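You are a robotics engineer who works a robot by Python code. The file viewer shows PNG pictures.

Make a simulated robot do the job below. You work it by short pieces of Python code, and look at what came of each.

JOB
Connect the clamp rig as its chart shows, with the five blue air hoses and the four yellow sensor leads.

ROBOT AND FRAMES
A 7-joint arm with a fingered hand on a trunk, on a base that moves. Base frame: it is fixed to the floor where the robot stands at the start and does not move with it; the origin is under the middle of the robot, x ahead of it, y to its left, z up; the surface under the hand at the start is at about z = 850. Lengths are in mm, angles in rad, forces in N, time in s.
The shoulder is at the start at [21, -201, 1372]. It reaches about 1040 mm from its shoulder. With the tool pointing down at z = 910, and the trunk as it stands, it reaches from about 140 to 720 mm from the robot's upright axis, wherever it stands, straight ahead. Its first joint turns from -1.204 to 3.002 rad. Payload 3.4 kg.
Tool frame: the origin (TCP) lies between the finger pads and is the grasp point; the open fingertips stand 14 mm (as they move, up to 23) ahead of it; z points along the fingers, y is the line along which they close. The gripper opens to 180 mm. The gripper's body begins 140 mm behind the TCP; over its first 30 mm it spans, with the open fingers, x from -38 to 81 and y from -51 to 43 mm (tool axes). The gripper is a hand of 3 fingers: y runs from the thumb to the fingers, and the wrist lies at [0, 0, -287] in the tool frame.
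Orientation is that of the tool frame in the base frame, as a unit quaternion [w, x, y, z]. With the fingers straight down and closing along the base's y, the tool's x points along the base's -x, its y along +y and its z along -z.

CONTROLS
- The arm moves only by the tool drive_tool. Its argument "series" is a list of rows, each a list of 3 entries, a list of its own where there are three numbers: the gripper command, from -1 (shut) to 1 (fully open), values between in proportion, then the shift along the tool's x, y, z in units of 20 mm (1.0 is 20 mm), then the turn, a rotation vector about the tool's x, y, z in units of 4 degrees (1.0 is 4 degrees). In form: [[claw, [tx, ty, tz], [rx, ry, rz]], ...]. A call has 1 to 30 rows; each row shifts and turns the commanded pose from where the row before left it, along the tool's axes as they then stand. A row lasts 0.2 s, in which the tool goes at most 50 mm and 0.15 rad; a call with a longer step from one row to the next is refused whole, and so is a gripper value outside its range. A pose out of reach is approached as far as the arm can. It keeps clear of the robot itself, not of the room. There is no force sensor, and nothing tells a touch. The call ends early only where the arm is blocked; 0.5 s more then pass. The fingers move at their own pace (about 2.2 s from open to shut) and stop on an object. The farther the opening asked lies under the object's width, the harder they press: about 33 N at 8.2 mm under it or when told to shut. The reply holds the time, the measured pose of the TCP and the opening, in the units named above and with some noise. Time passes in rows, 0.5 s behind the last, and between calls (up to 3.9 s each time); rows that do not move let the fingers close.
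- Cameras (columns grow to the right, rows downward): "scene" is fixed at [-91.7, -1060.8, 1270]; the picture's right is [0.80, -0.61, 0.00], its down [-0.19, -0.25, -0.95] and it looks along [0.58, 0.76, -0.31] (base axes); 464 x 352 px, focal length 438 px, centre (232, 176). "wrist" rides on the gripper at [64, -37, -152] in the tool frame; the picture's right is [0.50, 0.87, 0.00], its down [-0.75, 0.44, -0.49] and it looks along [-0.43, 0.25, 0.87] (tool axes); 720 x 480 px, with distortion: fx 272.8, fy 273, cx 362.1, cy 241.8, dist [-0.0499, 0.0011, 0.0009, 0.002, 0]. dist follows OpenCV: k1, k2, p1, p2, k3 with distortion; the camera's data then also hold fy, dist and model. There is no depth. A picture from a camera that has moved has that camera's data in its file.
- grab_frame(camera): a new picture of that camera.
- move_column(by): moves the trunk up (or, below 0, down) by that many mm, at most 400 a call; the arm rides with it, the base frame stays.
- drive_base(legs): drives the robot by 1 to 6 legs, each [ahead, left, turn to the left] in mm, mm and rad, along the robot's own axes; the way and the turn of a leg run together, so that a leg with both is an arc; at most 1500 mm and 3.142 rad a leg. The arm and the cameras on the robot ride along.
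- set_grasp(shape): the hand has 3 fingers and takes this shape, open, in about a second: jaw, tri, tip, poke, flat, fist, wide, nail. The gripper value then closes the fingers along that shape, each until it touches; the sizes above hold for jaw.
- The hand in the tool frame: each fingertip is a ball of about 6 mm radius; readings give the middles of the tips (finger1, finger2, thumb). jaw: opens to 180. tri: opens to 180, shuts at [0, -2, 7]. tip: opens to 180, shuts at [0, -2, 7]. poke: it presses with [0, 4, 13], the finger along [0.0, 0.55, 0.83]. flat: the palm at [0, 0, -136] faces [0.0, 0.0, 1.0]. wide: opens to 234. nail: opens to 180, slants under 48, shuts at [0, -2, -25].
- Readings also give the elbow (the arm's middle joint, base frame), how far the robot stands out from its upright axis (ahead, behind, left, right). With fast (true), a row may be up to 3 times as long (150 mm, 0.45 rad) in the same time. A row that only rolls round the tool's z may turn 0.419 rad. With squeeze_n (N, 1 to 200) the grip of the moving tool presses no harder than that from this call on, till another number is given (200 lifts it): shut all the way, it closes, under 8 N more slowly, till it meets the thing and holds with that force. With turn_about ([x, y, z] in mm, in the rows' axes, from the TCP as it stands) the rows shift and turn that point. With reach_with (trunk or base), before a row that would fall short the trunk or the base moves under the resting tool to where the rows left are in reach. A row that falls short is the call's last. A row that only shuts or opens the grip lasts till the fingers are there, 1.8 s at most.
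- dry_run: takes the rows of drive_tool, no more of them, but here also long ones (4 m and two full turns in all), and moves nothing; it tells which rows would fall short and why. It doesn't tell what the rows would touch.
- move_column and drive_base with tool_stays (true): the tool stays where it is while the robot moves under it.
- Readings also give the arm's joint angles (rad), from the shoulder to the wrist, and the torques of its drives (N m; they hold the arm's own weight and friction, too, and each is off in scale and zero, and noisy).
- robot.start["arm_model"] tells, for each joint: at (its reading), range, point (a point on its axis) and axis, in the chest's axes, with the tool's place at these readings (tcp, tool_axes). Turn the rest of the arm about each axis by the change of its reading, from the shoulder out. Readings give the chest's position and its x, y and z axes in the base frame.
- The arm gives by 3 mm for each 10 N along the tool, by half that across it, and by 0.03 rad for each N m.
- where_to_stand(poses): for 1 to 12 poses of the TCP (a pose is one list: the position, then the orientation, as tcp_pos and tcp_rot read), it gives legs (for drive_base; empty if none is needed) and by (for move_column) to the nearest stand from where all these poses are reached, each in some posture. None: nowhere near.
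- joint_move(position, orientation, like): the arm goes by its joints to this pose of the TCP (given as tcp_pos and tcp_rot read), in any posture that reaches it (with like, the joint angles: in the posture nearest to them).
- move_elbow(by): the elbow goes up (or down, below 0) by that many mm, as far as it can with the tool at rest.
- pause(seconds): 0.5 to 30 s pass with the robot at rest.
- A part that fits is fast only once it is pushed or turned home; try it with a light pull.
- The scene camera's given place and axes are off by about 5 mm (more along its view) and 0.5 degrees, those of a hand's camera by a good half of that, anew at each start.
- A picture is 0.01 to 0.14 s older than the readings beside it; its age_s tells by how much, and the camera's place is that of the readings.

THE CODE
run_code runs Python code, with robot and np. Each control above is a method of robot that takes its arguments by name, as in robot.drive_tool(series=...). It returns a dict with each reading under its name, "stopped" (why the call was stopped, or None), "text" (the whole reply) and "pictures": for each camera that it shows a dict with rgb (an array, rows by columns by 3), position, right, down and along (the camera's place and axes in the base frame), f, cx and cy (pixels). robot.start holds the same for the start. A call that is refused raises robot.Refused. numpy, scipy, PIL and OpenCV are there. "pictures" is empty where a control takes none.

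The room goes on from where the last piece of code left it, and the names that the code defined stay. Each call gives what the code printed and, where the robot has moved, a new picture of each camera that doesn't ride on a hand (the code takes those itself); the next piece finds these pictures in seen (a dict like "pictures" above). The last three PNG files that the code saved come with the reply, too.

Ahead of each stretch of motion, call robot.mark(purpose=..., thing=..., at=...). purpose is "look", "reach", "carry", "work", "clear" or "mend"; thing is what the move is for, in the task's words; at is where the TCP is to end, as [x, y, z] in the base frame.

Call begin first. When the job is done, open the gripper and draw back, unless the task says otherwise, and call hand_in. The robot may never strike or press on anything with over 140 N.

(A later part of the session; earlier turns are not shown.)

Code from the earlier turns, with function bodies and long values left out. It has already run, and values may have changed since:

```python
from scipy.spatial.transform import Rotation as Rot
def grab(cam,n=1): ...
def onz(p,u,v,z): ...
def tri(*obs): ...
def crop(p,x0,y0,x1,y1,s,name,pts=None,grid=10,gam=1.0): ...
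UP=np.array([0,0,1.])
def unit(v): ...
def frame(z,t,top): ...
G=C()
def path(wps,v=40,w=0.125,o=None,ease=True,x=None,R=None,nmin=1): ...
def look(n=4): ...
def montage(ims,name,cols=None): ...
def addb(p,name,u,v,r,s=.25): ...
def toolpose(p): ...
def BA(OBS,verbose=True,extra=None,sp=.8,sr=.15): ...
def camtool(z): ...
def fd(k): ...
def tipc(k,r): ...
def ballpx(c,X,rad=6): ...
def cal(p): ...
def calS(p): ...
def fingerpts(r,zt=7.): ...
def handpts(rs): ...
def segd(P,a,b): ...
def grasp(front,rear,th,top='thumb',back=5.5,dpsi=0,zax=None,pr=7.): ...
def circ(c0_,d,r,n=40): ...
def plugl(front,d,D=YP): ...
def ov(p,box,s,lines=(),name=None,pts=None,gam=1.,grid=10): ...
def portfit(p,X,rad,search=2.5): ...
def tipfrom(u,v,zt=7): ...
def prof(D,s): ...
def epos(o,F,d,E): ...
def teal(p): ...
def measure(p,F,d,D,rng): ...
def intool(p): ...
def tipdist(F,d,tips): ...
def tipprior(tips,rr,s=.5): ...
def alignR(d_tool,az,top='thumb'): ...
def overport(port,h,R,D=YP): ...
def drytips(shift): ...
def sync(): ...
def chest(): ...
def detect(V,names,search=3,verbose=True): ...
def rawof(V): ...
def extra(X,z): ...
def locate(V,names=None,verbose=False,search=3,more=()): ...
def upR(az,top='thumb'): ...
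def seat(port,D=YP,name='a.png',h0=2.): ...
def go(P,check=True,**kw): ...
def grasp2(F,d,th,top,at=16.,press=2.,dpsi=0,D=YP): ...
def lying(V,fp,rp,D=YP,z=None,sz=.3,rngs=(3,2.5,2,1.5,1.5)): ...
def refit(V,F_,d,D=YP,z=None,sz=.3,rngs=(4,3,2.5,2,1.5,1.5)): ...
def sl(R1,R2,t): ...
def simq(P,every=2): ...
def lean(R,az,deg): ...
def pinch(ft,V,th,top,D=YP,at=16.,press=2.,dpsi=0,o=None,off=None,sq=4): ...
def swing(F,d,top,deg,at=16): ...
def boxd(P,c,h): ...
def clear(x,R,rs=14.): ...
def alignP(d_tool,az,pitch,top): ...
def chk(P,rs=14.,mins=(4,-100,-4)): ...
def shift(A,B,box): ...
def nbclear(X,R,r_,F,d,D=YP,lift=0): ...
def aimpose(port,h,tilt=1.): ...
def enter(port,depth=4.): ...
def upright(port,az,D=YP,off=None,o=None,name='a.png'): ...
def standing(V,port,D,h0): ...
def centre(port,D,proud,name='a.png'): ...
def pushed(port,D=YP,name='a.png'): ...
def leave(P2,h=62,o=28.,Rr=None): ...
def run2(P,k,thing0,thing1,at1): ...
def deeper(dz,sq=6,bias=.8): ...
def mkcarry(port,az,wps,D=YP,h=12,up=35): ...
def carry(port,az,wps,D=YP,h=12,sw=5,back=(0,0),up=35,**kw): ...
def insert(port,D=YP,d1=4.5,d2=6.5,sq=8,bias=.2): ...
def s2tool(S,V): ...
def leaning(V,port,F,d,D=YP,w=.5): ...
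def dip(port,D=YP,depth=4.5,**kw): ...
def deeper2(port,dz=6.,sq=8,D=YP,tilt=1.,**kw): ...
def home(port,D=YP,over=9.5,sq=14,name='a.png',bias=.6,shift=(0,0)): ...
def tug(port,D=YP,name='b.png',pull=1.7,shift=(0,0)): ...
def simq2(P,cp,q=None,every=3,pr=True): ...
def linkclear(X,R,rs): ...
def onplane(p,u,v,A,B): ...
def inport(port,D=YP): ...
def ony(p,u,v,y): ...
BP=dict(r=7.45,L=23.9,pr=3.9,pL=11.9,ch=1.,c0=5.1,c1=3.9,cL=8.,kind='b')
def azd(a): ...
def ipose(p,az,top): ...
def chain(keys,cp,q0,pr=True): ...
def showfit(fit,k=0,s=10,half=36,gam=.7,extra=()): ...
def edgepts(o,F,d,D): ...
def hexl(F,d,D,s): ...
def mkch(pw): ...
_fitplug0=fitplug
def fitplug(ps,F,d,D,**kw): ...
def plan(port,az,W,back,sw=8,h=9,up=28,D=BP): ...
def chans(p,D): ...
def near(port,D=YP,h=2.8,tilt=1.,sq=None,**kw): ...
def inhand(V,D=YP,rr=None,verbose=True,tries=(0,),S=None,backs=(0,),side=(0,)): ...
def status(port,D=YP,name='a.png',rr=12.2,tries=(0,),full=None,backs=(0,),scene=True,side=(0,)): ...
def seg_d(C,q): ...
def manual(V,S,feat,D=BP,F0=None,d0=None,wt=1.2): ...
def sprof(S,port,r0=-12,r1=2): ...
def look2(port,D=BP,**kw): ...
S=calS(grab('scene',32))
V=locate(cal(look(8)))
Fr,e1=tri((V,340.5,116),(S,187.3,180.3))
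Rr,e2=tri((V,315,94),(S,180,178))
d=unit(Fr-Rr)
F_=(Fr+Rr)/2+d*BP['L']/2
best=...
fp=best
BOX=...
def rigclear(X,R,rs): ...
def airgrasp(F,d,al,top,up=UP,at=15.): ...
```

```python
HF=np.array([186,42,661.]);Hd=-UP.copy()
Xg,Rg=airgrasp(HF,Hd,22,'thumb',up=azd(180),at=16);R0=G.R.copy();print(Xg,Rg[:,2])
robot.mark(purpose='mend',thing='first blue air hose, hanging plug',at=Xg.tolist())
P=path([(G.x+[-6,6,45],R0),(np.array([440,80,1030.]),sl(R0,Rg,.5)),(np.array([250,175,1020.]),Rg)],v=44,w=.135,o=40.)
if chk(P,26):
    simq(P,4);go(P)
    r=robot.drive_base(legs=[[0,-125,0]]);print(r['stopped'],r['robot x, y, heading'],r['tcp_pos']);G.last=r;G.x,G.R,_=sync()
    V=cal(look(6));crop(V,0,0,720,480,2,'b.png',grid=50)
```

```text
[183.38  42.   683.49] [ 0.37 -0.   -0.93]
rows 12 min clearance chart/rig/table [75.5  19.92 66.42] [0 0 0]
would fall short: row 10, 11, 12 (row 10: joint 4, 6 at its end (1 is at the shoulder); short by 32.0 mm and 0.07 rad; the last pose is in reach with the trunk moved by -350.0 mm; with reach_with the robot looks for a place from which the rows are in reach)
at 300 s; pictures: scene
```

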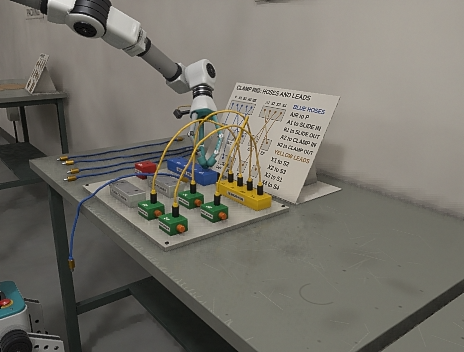

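```python
def edgeclear(X,R,rs):
    H=handpts(rs);Pw=H[:,:3]@R.T+X;q=np.abs(Pw-[555,-200,838])-[350,726,13]
    return (np.linalg.norm(np.maximum(q,0),axis=1)+np.minimum(q.max(1),0)-H[:,3]).min()
Xh=Xg+[-50,0,25]
P=path([(G.x+[-6,6,45],R0),(np.array([420,10,1015.]),sl(R0,Rg,.55)),(np.array([240,0,975.]),Rg),(np.array([130,20,880.]),Rg),(Xh,Rg)],v=44,w=.135,o=40.)
chk(P,26,mins=(4,-100,-1000));simq(P,2);print([round(edgeclear(x,R,26)) for x,R,o in P],edgeclear(Xg,Rg,26))
```

```text
rows 19 min clearance chart/rig/table [  75.39   20.21 -164.64] [ 0  0 18]
every row is in reach
0 [ 1.31  0.49 -2.05  0.76  1.41 -1.52  0.21] 0.0 0.0 [ 321.  107. 1329.] [ 652.   97. 1168.]
2 [ 1.47  0.8  -1.99  1.36  1.33 -1.53  0.49] 0.0 0.0 [ 269.    5. 1392.] [ 592.   96. 1238.]
4 [ 1.51  1.14 -1.94  1.9   1.21 -1.46  0.75] 0.0 0.0 [ 170.  -77. 1412.] [ 470.   95. 1284.]
6 [ 1.45  1.46 -1.93  2.23  1.03 -1.28  0.84] 0.0 0.0 [  54. -119. 1415.] [ 349.   64. 1292.]
8 [ 1.34  1.78 -2.04  2.41  0.76 -0.97  0.88] 0.0 0.0 [ -69. -123. 1433.] [ 224.   26. 1271.]
10 [ 1.3   2.01 -2.28  2.42  0.43 -0.62  0.93] 0.0 0.0 [-158.  -99. 1453.] [ 117.    1. 1235.]
12 [ 1.26  2.03 -2.55  2.31 -0.11 -0.45  1.3 ] 0.1 0.0 [-171.  -94. 1458.] [  42.   12. 1184.]
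14 [ 1.04  1.73 -2.55  2.08 -0.73 -0.49  2.1 ] 0.0 0.0 [ -67. -123. 1435.] [  22.   24. 1120.]
16 [ 0.8   1.43 -2.44  1.87 -0.86 -0.62  2.45] 0.0 0.0 [  20. -118. 1366.] [  23.   35. 1042.]
18 [ 0.6   1.25 -2.3   1.66 -0.88 -0.64  2.58] 0.0 0.0 [  48.  -98. 1304.] [ 26.  42. 975.]
[66, 95, 114, 129, 140, 145, 145, 136, 124, 110, 95, 83, 71, 62, 54, 53, 55, 64, 71] 39.17840000169599
at 300 s; pictures: scene
```

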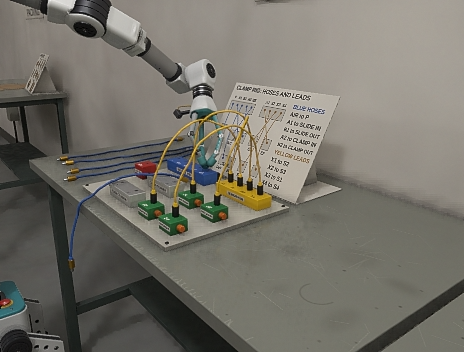

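```python
robot.mark(purpose='mend',thing='first blue air hose, hanging plug',at=Xg.tolist())
go(P);V=cal(look(6));S=calS(grab('scene',16));crop(V,0,0,720,480,2,'b.png',grid=50);crop(S,30,220,110,300,10,'a.png',grid=10)
```

```text
t 304.9 stop None tcp [133.4  40.7 701.8] err [ 0.02 -1.3  -6.69] rot err [ 0.08 -0.76  0.02] open 40.4
  tips [[23.2, 14.0, 7.1], [-22.9, 13.2, 8.0], [0.0, -25.7, 6.4]] q [0.504, 1.257, -2.185, 1.672, -0.859, -0.649, 2.525]
at 305 s; pictures: scene, b.png, a.png
```

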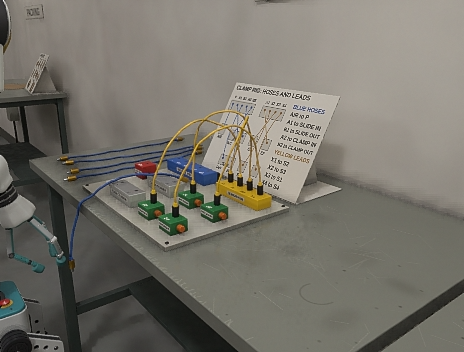

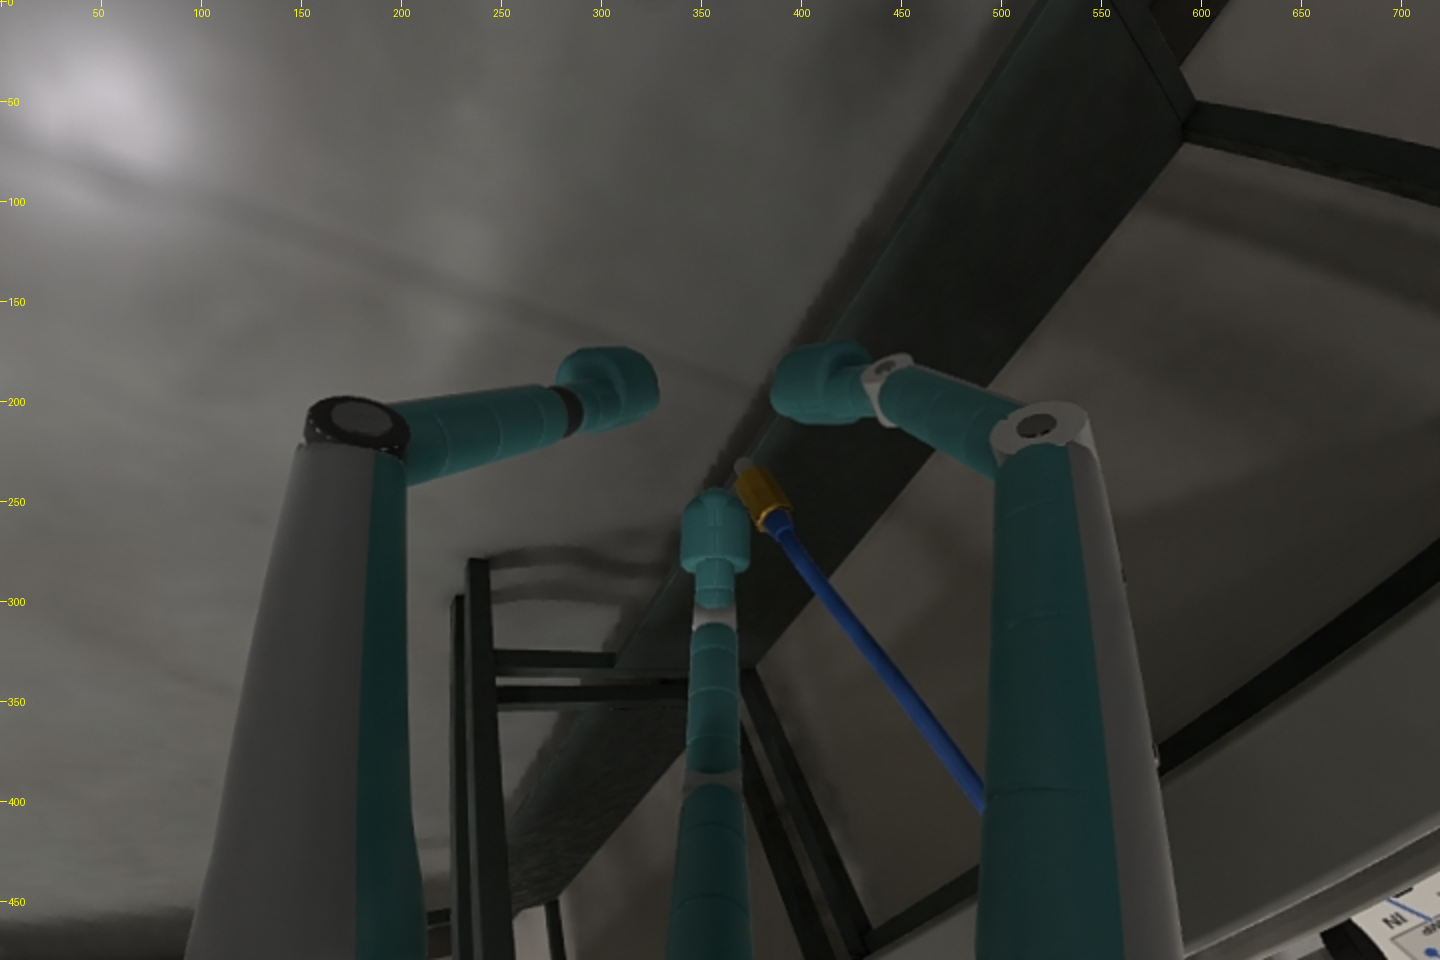

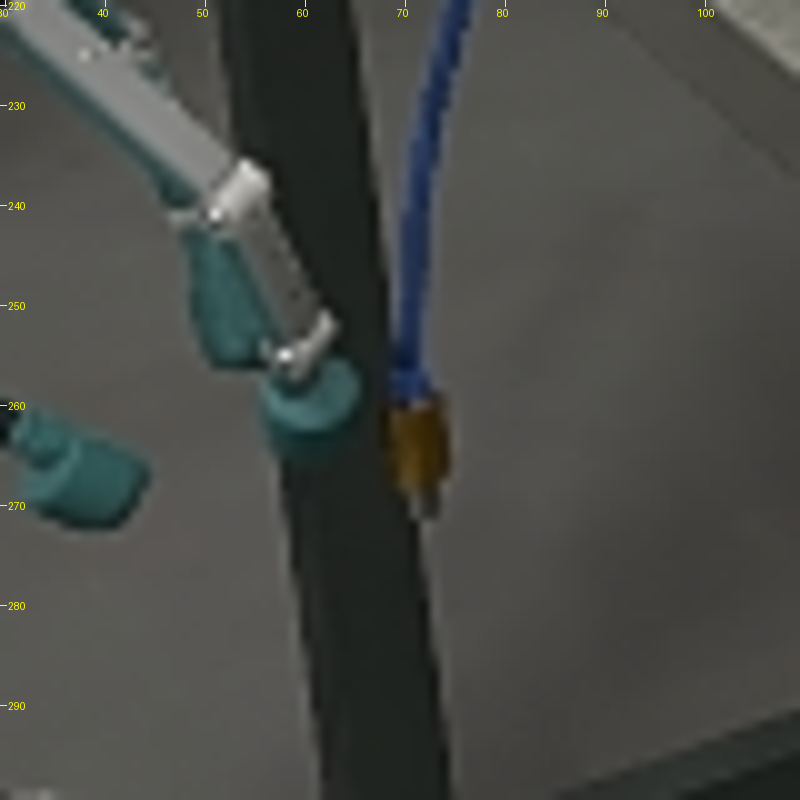

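```python
V=cal(look(8));S=calS(grab('scene',16));print('tool-cmd',V['tool'][0]-G.x,np.degrees(Rot.from_matrix(V['tool'][1]@G.R.T).as_rotvec()))
Fr,e1=tri((V,376,240),(S,71.8,267.3));Rr,e2=tri((V,387,259),(S,70.8,259.3));print(Fr,e1,Rr,e2)
d=unit(Fr-Rr);F_=(Fr+Rr)/2+d*BP['L']/2;G.top='thumb'
fh=fitplug([V,S],F_,d,BP,rngs=(3,2.5,2,1.5,1.5),free=('phi',));print(fh['F'],fh['d'],fh['D']['phi'],fh['rms'],fh['n'],fh['sd'])
f1_=fitplug([V],fh['F'],fh['d'],fh['D'],rngs=(1.5,1.5),free=('phi',));print(f1_['F'],f1_['d'],f1_['D']['phi'],f1_['rms'],f1_['sd'])
montage([showfit(fh,0,s=8,half=45),showfit(fh,1,s=24,half=15)],'a.png')
```

```text
tool-cmd [-0.86 -0.57 -6.05] [ 0.02 -0.7  -0.06]
[178.43  16.95 674.76] [0.22 0.22] [178.21  17.01 698.31] [0.67 0.67]
[177.64  17.13 675.28] [-0.01 -0.01 -1.  ] -0.004155988627179761 0.2969649589353357 [89, 95] [0.12 0.1  0.13 0.01 0.   0.04]
[177.18  17.38 675.69] [-0.01 -0.01 -1.  ] -0.004716367291246928 0.3168226387439368 [1.1  0.7  1.35 0.01 0.   0.05]
at 305 s; pictures: a.png
```

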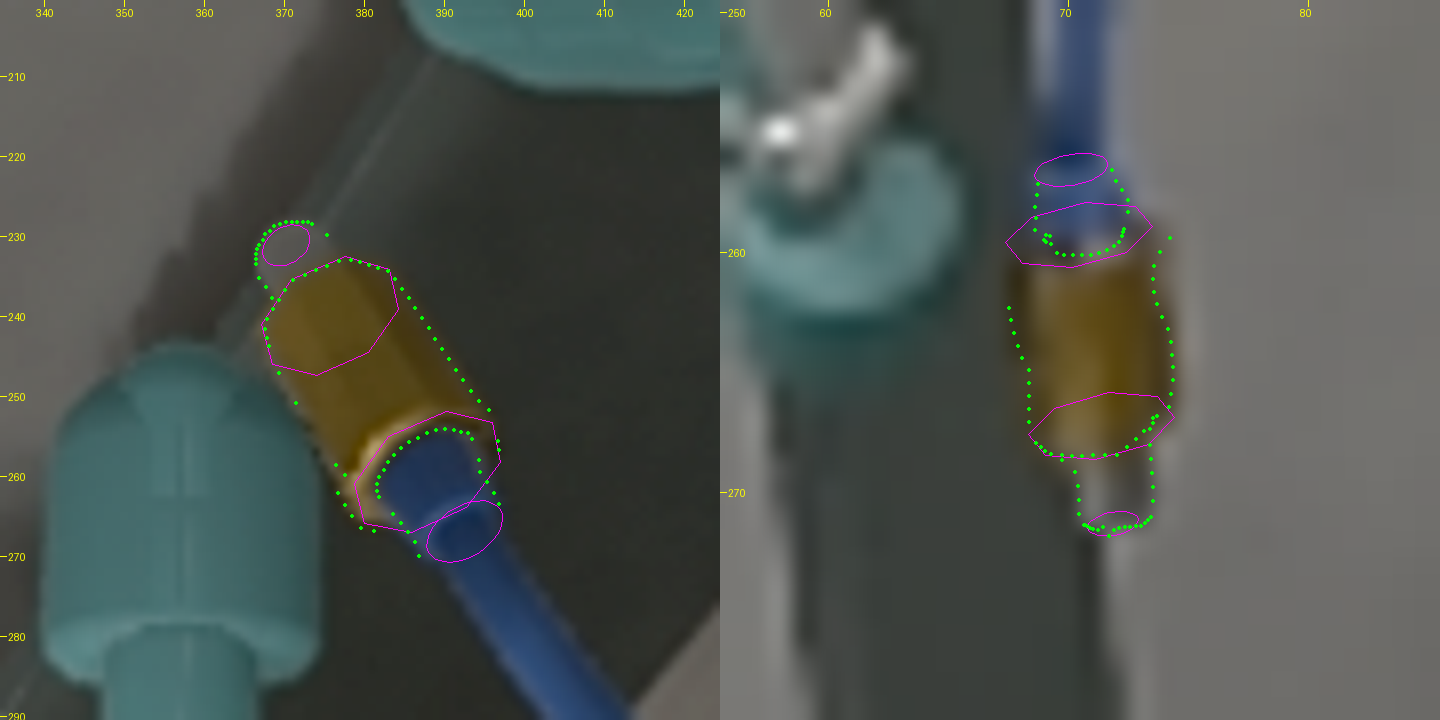

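```python
off=V['tool'][0]-G.x
Xg,Rg=airgrasp(fh['F'],fh['d'],19,'thumb',up=azd(180),at=15.5);print(Xg,edgeclear(Xg,Rg,26));Xg=Xg-off*[1,1,.8]
P=path([(Xg+[-27,2,2],Rg),(Xg,Rg)],v=14,o=[40,34])
if chk(P,26,mins=(4,-100,-1000)):
    go(P);V=cal(look(6));S=calS(grab('scene',16));x,R=V['tool'];print('tool-cmd',x-G.x)
    f=fitplug([V,S],fh['F'],fh['d'],fh['D'],rngs=(3,2.5,2,1.5,1.5));print(f['F'],f['d'],f['rms'],f['n'],'pinch pt in tool',(f['F']-f['d']*15.5-x)@R,V['tips'])
    montage([showfit(f,0,s=8,half=45),showfit(f,1,s=24,half=15)],'a.png')
```

```text
[175.6   17.28 697.42] 36.31977162728569
rows 5 min clearance chart/rig/table [ 454.37   82.57 -169.48] [4 4 4]
every row is in reach
t 306.5 stop None tcp [179.   19.5 697.8] err [ 2.54  1.65 -4.47] rot err [ 0.2  -0.66  0.06] open 35.1
  tips [[19.6, 12.0, 6.5], [-19.8, 12.3, 6.7], [-0.1, -23.2, 7.4]] q [0.569, 1.274, -2.126, 1.635, -0.689, -0.473, 2.372]
tool-cmd [ 1.35 -0.61 -3.47]
[177.97  15.86 677.29] [-0.01 -0.01 -1.  ] 0.26080813374404194 [79, 79] pinch pt in tool [-1.25 -1.7   5.77] [[ 19.6  12.    6.5]
 [-19.8  12.3   6.7]
 [ -0.1 -23.2   7.4]]
at 307 s; pictures: scene, a.png
```

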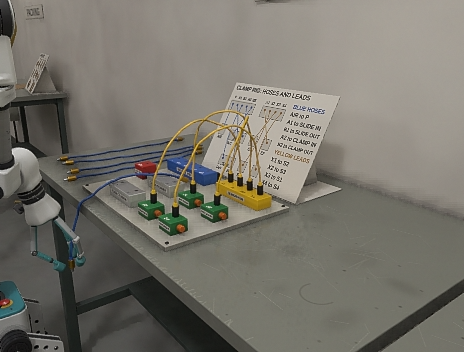

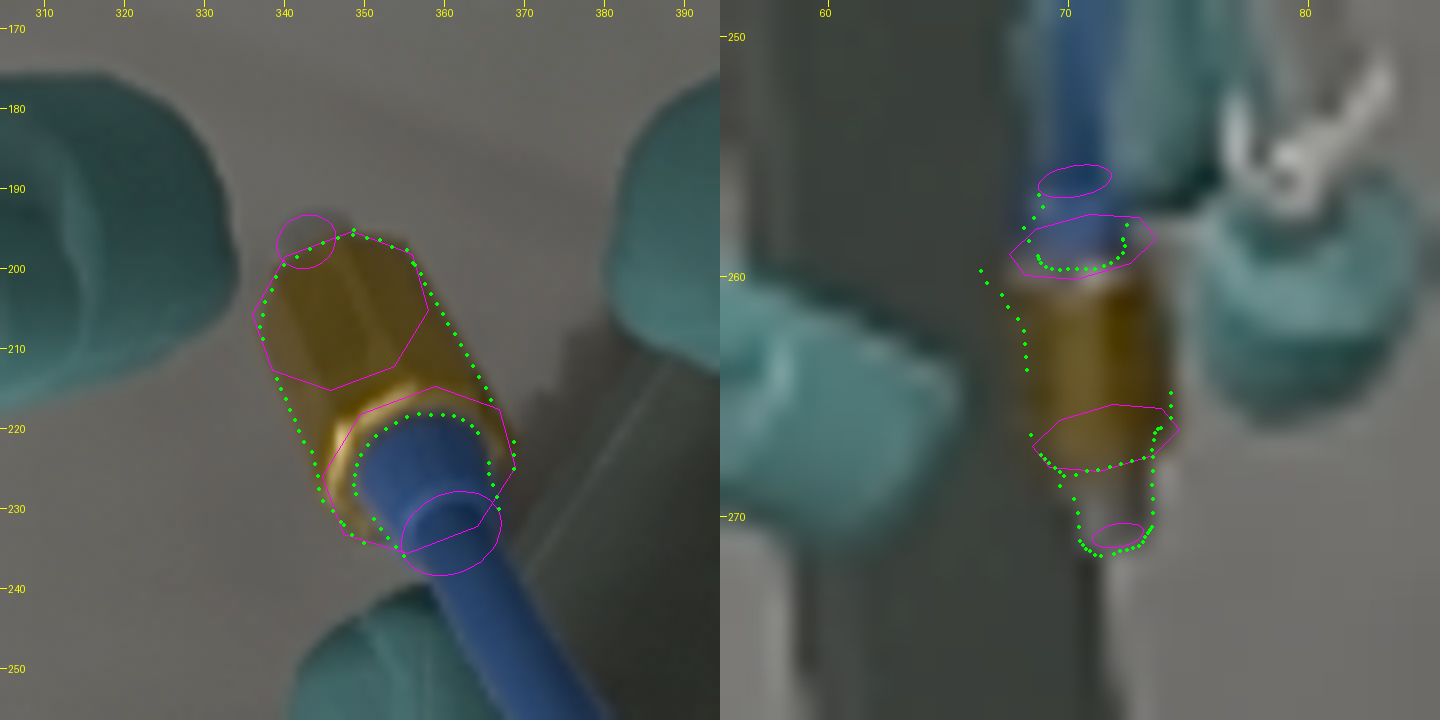

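```python
X1=G.x+R@np.array([-1.2,-1.6,-.8])
go([(X1,G.R,G.o),(X1,G.R,0.)],squeeze_n=9);G.top='thumb'
G.F=(f['F']-x)@R+[1.2,1.6,.8];G.d=f['d']@R
V=cal(look(6));ft=inhand(V,BP,tries=(0,-4,4));G.F,G.d=ft['F'],ft['d'];showfit(ft,s=8,half=45).save('a.png')
```

```text
t 308.8 stop None tcp [176.   18.4 698.4] err [ 1.32  1.75 -4.1 ] rot err [ 0.2  -0.66  0.06] open 14.2
  tips [[12.9, 6.6, 7.6], [-10.6, 5.0, 5.9], [-0.7, -9.9, 6.0]] q [0.562, 1.276, -2.122, 1.634, -0.698, -0.473, 2.379]
F [ 2.81 -3.81 24.04] d [ 0.09 -0.34  0.94] tilt 20.4 rms 0.29 [48] [-18.   -21.19 -15.17] [12.51 11.73 12.03]
at 309 s; pictures: scene, a.png
```

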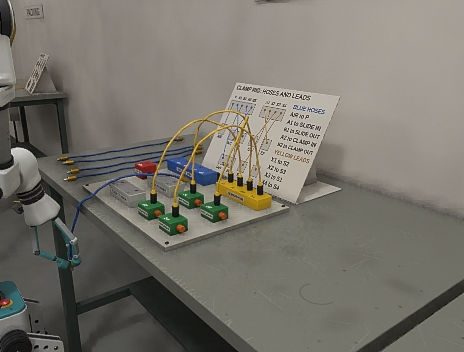

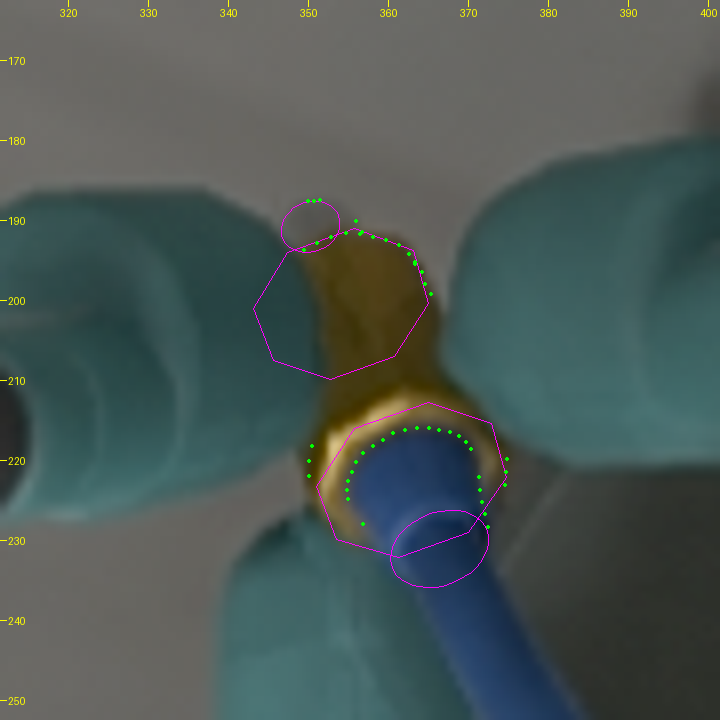

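```python
Rv_=alignR(G.d,180,'thumb');Ri=alignR(G.d,205,'thumb')
P=path([(np.array([166,15,800.]),G.R),(np.array([200,5,965.]),Rv_),(np.array([330,0,1130.]),sl(Rv_,Ri,.3)),(np.array([450,20,1275.]),sl(Rv_,Ri,.6)),(np.array([595,176,1300.]),Ri)],v=36,w=.13,o=0.)
chk(P,mins=(4,-100,-1000));simq(P,3);print([round(edgeclear(x,R,14)) for x,R,o in P])
```

```text
rows 26 min clearance chart/rig/table [ 258.69   63.38 -147.82] [25  6  0]
every row is in reach
0 [ 0.57  1.33 -2.11  1.69 -0.66 -0.45  2.31] 0.0 0.0 [  30. -109. 1324.] [ 81.  18. 993.]
3 [ 0.58  1.6  -2.03  2.04 -0.45 -0.5   1.96] 0.0 0.0 [ -23. -128. 1411.] [  75.   20. 1097.]
6 [ 0.49  1.84 -1.82  2.34 -0.15 -0.59  1.65] 0.0 0.0 [ -60. -122. 1491.] [  94.   29. 1201.]
9 [ 0.24  2.05 -1.39  2.49  0.13 -0.54  1.5 ] 0.1 0.0 [ -50.  -99. 1578.] [ 134.   26. 1290.]
12 [-0.08  2.34 -0.92  2.46  0.35 -0.28  1.56] 0.0 0.0 [  18.  -37. 1679.] [ 207.   18. 1371.]
15 [-0.07  2.53 -0.55  2.43  1.54 -0.26  0.67] 0.2 0.1 [  28.   25. 1736.] [ 273.   14. 1461.]
18 [ 0.02  2.32 -0.18  2.22  1.92 -0.74  0.33] 0.0 0.0 [   7.  -28. 1690.] [ 340.   20. 1540.]
21 [-0.24  2.29  0.15  2.06  1.96 -0.84  0.3 ] 0.0 0.0 [  71.  -27. 1676.] [ 410.   57. 1560.]
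24 [-0.53  2.41  0.48  1.9   1.99 -0.87  0.34] 0.0 0.0 [ 155.   15. 1674.] [ 483.  143. 1569.]
25 [-0.59  2.43  0.55  1.87  1.98 -0.89  0.36] 0.0 0.0 [ 170.   21. 1669.] [ 496.  161. 1569.]
[31, 24, 20, 18, 18, 37, 67, 95, 124, 153, 180, 207, 233, 260, 290, 324, 356, 383, 402, 410, 417, 422, 427, 430, 431, 431]
at 309 s; pictures: scene
```

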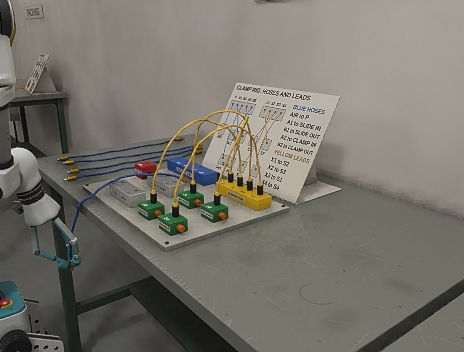

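```python
import inspect, types
names=[n for n,v in list(globals().items()) if isinstance(v,types.FunctionType) and v.__module__ in (None,'__main__',globals().get('__name__'))]
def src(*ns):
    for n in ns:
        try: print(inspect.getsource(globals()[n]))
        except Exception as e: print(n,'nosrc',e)
print(names)
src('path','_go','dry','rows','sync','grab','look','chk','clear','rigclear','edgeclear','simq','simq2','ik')
```

```text
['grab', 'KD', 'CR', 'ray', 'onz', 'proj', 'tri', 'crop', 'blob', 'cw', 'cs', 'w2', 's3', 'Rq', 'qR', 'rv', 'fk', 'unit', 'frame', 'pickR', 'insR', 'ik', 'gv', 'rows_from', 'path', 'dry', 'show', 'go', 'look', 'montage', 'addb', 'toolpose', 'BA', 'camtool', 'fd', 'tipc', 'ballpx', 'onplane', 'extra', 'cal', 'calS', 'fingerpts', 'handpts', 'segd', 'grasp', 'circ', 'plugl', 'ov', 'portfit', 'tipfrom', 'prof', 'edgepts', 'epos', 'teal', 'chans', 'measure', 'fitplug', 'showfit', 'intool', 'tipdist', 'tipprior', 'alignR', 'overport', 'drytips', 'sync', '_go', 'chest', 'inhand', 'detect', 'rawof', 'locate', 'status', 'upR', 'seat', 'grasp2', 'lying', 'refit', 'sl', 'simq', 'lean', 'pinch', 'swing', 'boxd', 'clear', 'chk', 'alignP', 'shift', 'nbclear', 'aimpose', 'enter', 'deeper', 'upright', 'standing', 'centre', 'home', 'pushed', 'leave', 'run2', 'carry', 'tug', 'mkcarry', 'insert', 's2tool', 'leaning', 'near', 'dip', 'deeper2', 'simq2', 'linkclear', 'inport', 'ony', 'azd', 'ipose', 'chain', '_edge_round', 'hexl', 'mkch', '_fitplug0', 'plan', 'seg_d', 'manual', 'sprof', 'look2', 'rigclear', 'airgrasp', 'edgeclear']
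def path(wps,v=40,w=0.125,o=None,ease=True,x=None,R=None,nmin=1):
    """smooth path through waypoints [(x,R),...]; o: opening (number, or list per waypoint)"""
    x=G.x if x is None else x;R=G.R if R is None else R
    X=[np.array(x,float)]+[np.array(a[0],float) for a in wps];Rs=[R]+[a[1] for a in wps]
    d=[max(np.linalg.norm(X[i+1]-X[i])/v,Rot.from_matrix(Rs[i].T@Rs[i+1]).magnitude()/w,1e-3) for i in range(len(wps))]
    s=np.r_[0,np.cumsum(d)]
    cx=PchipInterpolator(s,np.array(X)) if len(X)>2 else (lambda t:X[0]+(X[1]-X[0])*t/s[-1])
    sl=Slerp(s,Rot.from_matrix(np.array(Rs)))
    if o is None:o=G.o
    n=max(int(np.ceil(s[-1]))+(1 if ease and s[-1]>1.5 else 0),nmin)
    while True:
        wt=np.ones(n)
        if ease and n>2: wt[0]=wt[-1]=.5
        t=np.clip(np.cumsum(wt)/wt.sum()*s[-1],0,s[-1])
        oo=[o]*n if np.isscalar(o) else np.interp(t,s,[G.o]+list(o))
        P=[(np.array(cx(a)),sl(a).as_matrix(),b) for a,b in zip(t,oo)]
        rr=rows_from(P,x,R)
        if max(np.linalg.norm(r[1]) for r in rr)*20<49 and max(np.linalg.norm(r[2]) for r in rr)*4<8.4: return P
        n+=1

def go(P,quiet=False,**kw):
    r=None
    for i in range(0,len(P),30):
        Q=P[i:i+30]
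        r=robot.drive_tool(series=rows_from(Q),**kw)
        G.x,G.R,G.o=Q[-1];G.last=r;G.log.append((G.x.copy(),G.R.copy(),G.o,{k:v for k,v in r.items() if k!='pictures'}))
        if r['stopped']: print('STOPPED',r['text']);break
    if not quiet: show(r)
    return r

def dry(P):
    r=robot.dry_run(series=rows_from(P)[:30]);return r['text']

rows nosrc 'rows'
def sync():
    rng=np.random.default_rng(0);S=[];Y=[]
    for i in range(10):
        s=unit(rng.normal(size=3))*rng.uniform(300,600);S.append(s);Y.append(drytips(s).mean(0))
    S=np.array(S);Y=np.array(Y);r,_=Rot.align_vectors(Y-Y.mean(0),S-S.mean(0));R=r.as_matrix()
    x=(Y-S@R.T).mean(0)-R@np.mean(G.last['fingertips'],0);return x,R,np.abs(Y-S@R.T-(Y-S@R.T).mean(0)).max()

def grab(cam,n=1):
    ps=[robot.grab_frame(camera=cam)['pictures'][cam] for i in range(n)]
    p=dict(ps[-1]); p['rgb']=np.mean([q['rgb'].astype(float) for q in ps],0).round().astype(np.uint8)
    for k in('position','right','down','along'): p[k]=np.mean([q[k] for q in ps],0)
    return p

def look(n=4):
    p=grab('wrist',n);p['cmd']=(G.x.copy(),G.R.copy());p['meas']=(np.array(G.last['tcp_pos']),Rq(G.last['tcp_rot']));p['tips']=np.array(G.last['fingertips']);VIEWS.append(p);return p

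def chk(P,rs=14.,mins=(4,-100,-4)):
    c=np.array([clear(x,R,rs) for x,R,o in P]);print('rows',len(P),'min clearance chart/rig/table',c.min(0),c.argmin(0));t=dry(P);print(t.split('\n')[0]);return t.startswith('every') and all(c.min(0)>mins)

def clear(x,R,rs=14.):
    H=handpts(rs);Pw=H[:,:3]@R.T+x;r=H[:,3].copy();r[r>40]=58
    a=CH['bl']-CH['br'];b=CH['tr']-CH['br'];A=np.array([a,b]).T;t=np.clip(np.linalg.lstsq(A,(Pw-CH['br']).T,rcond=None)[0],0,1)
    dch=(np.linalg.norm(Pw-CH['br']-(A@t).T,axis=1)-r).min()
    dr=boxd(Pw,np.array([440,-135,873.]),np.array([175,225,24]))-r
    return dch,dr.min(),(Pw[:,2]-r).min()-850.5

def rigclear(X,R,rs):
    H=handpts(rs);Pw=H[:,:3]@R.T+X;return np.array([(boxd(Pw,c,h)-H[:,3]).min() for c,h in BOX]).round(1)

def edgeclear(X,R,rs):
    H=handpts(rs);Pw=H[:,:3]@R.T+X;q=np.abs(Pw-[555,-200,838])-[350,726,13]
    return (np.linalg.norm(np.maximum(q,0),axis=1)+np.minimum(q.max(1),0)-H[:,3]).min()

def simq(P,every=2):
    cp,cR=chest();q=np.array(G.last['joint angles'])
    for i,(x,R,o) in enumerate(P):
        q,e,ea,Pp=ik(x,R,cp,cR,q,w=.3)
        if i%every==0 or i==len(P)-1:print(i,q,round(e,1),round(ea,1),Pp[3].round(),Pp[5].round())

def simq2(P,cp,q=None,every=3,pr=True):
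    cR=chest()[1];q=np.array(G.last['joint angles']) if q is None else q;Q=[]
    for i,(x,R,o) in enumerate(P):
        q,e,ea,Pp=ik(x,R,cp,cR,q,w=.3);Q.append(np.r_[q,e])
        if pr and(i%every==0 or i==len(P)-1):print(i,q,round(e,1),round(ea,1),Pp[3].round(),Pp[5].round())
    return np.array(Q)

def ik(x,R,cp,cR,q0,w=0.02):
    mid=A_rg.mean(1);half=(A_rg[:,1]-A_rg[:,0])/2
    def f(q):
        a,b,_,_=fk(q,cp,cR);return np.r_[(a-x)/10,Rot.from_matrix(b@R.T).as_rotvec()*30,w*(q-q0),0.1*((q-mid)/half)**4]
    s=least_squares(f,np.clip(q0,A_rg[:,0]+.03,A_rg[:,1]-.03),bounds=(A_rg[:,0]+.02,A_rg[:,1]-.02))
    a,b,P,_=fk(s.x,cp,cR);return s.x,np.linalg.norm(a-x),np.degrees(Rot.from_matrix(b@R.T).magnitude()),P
at 309 s; pictures: none, as the robot has not moved
```

```python
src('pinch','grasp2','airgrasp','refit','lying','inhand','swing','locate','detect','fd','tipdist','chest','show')
S=calS(grab('scene',8));crop(S,0,0,464,352,3,'a.png',grid=50)
V=cal(look());crop(V,0,0,720,480,2,'b.png',grid=50)
print(G.last['text'])
```

```text
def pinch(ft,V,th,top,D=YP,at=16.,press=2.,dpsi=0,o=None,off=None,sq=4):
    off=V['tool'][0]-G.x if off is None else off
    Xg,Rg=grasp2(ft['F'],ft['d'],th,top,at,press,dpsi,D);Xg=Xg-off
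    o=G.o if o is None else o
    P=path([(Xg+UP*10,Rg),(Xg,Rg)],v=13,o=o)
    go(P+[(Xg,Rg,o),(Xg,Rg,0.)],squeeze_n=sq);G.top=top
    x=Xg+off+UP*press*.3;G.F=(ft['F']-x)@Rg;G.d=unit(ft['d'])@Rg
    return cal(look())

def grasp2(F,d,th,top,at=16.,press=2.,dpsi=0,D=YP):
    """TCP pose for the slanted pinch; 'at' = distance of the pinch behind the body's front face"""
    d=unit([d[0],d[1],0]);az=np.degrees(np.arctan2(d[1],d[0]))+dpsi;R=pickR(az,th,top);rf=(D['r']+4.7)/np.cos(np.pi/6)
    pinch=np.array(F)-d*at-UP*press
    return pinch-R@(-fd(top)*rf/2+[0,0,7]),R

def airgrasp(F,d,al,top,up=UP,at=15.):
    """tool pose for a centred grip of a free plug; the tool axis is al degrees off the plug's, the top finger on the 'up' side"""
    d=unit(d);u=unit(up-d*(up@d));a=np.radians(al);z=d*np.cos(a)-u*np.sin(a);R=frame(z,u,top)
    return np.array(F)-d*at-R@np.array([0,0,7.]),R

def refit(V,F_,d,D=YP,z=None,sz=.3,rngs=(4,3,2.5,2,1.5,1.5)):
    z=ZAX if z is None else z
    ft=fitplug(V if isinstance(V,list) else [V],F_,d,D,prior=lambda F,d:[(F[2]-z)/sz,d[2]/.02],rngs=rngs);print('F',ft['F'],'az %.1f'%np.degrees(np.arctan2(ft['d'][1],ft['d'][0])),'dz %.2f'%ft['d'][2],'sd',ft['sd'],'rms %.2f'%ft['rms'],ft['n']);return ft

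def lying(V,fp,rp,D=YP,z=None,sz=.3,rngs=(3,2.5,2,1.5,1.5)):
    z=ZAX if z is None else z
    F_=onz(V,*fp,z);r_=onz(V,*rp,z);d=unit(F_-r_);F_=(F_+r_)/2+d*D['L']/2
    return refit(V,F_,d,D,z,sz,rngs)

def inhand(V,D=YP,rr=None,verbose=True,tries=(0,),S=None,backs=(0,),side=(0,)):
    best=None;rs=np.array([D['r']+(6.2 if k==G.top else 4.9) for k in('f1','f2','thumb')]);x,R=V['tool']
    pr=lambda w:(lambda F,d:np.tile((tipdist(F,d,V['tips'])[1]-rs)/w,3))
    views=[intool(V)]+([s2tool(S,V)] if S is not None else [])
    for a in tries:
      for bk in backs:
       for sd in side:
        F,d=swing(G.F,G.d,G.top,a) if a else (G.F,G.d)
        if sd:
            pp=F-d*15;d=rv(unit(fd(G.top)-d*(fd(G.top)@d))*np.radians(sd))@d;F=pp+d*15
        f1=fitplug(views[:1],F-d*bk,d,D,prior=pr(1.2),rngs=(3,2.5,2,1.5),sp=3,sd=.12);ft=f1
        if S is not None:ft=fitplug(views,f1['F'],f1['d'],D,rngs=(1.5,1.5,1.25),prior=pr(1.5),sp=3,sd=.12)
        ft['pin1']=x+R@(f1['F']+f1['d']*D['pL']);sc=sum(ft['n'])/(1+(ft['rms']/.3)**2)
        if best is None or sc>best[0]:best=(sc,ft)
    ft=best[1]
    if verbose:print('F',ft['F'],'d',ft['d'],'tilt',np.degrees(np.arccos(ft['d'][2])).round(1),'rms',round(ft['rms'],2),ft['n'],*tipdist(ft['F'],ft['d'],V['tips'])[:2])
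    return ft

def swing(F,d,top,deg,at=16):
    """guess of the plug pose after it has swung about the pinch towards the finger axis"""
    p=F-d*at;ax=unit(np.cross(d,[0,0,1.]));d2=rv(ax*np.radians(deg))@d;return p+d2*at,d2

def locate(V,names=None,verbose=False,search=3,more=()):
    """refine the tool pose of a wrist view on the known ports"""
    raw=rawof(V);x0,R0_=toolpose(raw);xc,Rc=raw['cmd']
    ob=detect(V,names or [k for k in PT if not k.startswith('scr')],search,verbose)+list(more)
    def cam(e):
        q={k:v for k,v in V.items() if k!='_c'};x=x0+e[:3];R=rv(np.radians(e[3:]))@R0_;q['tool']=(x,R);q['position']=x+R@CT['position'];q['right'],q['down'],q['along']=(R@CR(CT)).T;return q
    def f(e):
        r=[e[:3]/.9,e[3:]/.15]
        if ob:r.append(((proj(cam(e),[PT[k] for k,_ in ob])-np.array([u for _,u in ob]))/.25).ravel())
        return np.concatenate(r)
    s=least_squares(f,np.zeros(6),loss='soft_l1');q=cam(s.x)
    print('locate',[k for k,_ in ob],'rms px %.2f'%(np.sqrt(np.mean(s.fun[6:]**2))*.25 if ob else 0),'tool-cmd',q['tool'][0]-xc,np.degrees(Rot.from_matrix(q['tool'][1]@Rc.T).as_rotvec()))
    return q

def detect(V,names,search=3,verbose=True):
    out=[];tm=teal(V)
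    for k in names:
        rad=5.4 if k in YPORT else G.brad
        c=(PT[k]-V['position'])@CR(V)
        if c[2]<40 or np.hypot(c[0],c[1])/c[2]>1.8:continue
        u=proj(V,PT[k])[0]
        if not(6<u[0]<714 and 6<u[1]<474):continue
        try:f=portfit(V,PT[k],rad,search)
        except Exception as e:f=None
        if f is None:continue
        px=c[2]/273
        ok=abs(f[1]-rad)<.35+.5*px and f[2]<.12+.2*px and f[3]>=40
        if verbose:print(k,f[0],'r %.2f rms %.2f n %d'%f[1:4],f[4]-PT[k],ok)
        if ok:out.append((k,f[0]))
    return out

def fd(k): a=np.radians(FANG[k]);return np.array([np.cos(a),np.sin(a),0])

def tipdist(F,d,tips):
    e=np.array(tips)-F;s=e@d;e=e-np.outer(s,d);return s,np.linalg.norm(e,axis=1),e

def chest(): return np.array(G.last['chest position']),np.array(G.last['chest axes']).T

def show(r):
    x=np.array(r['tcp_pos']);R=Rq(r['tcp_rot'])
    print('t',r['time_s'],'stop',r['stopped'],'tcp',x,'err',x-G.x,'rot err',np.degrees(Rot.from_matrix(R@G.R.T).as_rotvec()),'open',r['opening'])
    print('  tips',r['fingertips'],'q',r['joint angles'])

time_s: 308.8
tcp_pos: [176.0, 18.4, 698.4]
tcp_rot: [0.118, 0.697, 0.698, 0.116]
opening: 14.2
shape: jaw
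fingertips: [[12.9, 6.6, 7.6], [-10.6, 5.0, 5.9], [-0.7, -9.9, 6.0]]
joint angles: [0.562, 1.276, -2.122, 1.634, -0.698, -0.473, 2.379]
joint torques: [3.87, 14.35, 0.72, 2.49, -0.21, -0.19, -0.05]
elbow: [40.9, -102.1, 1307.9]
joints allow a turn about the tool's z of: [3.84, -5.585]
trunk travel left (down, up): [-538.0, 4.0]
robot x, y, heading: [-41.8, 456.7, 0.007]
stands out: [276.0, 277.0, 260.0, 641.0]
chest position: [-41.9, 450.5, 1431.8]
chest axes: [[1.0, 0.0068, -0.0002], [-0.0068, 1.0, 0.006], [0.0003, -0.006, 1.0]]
at 309 s; pictures: a.png, b.png
```

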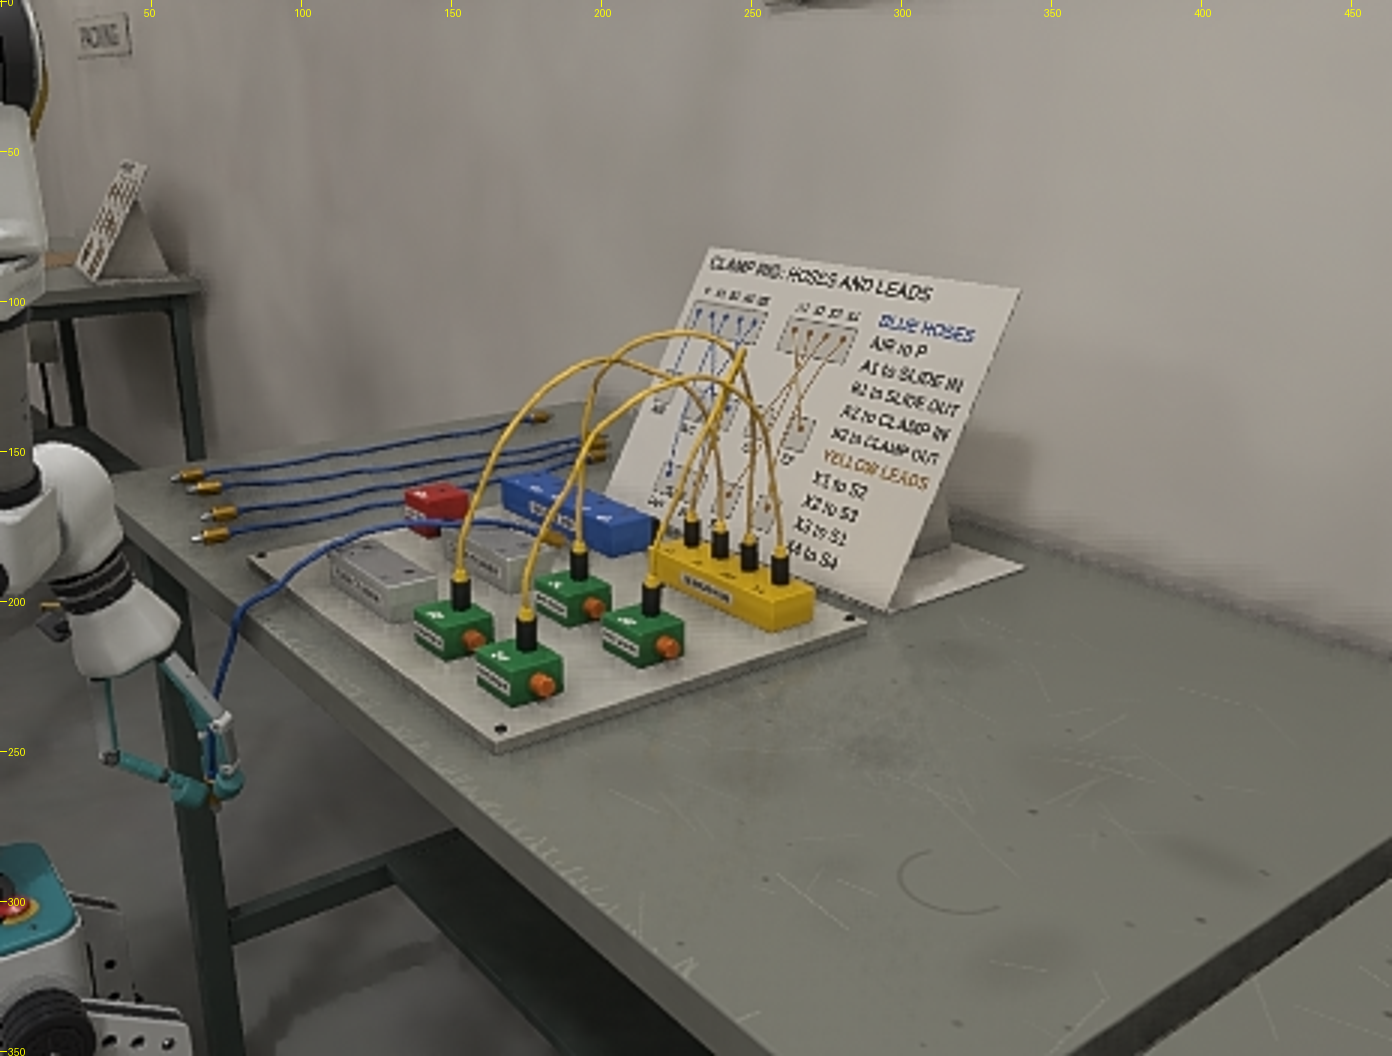

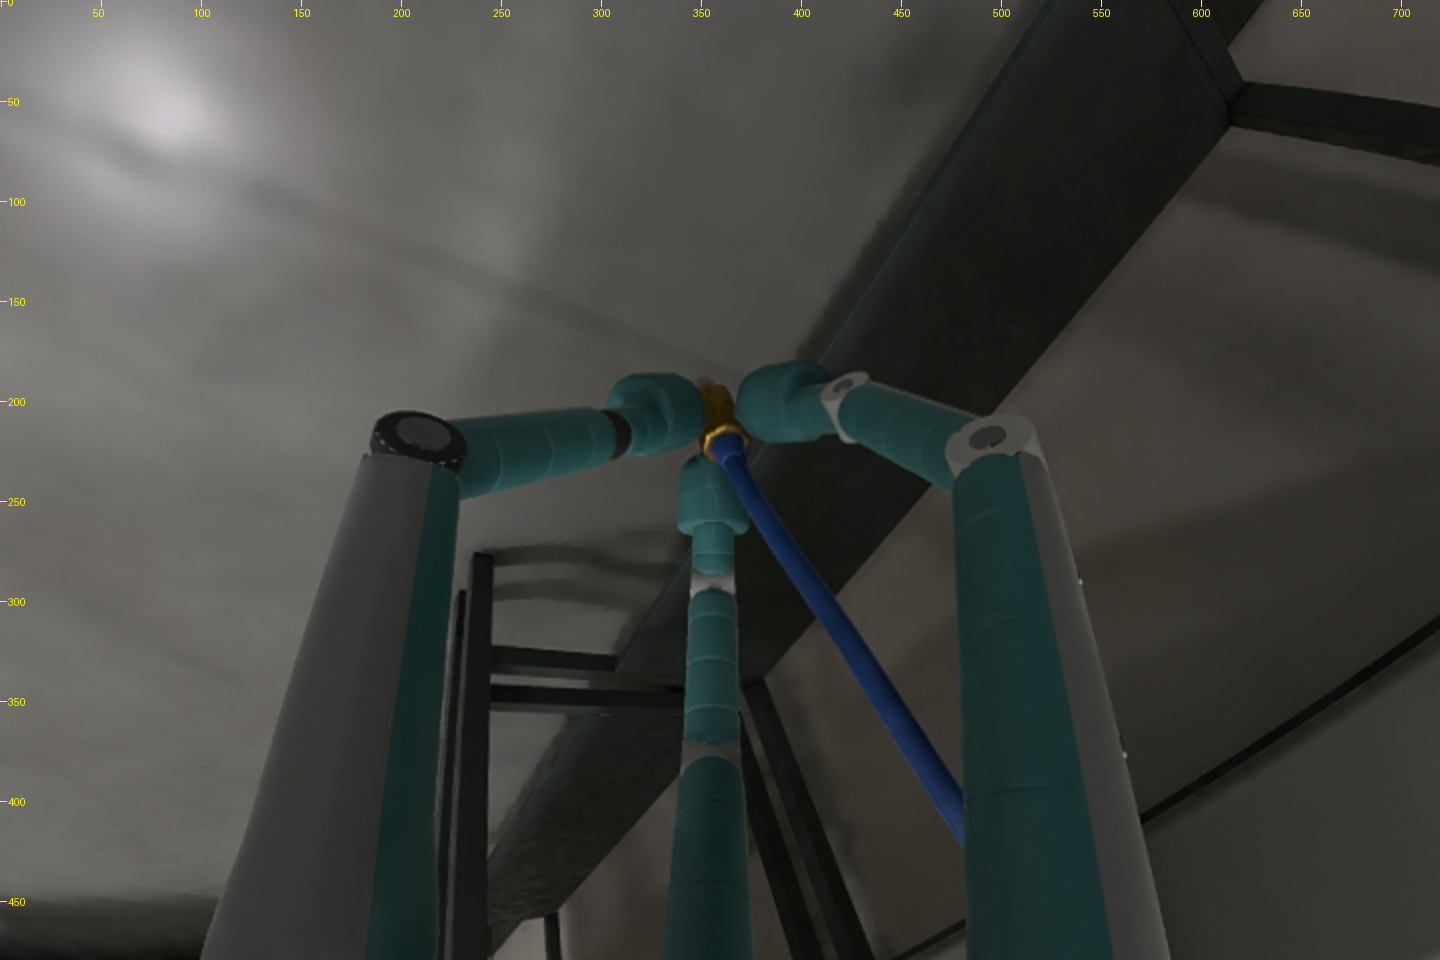

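```python
simq(P,4)
if chk(P,mins=(4,-100,-400)):
    robot.mark(purpose='mend',thing='first blue air hose: lift it clear of the rig',at=P[-1][0].tolist())
    go(P)
    S=calS(grab('scene',8));crop(S,0,0,464,352,3,'a.png',grid=50)
    V=cal(look());crop(V,0,0,720,480,2,'b.png',grid=50);print(G.last['text'])
```

```text
0 [ 0.57  1.33 -2.11  1.69 -0.66 -0.45  2.31] 0.0 0.0 [  30. -109. 1324.] [ 81.  18. 993.]
4 [ 0.56  1.69 -1.97  2.15 -0.35 -0.53  1.84] 0.0 0.0 [ -38. -128. 1438.] [  79.   23. 1132.]
8 [ 0.41  1.97 -1.6   2.47  0.06 -0.59  1.5 ] 0.0 0.0 [ -68. -109. 1543.] [ 116.   30. 1262.]
12 [-0.08  2.34 -0.92  2.46  0.35 -0.28  1.56] 0.0 0.0 [  18.  -37. 1679.] [ 207.   18. 1371.]
16 [ 0.03  2.42 -0.4   2.36  1.78 -0.5   0.46] 0.0 0.0 [   1.   -5. 1714.] [ 295.   15. 1494.]
20 [-0.14  2.28  0.03  2.11  1.95 -0.82  0.3 ] 0.0 0.0 [  47.  -33. 1677.] [ 386.   38. 1555.]
24 [-0.53  2.41  0.48  1.9   1.99 -0.87  0.34] 0.0 0.0 [ 155.   15. 1674.] [ 483.  143. 1569.]
25 [-0.59  2.43  0.55  1.87  1.98 -0.89  0.36] 0.0 0.0 [ 170.   21. 1669.] [ 496.  161. 1569.]
rows 26 min clearance chart/rig/table [ 258.69   63.38 -147.82] [25  6  0]
every row is in reach
t 316.1 stop None tcp [ 589.9  175.2 1300.7] err [-5.1 -0.8  0.7] rot err [ 0.4  -0.79 -0.07] open 13.0
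  tips [[13.6, 6.9, 6.2], [-7.4, 4.5, 5.5], [0.2, -9.9, 5.6]] q [-0.595, 2.37, 0.604, 1.925, 1.892, -0.93, 0.429]
time_s: 316.1
tcp_pos: [589.9, 175.2, 1300.7]
tcp_rot: [0.136, 0.536, 0.824, 0.125]
opening: 13.0
shape: jaw
fingertips: [[13.6, 6.9, 6.2], [-7.4, 4.5, 5.5], [0.2, -9.9, 5.6]]
joint angles: [-0.595, 2.37, 0.604, 1.925, 1.892, -0.93, 0.429]
joint torques: [16.39, 7.53, 7.47, -4.34, -0.88, 0.33, 0.0]
elbow: [164.4, 0.8, 1656.7]
joints allow a turn about the tool's z of: [2.618, -3.491]
trunk travel left (down, up): [-538.0, 4.0]
robot x, y, heading: [-41.7, 456.7, 0.007]
stands out: [663.0, 274.0, 260.0, 551.0]
chest position: [-37.9, 452.3, 1433.6]
chest axes: [[1.0, 0.0069, -0.0019], [-0.0069, 1.0, 0.0046], [0.002, -0.0046, 1.0]]
at 323 s; pictures: scene, a.png, b.png
```

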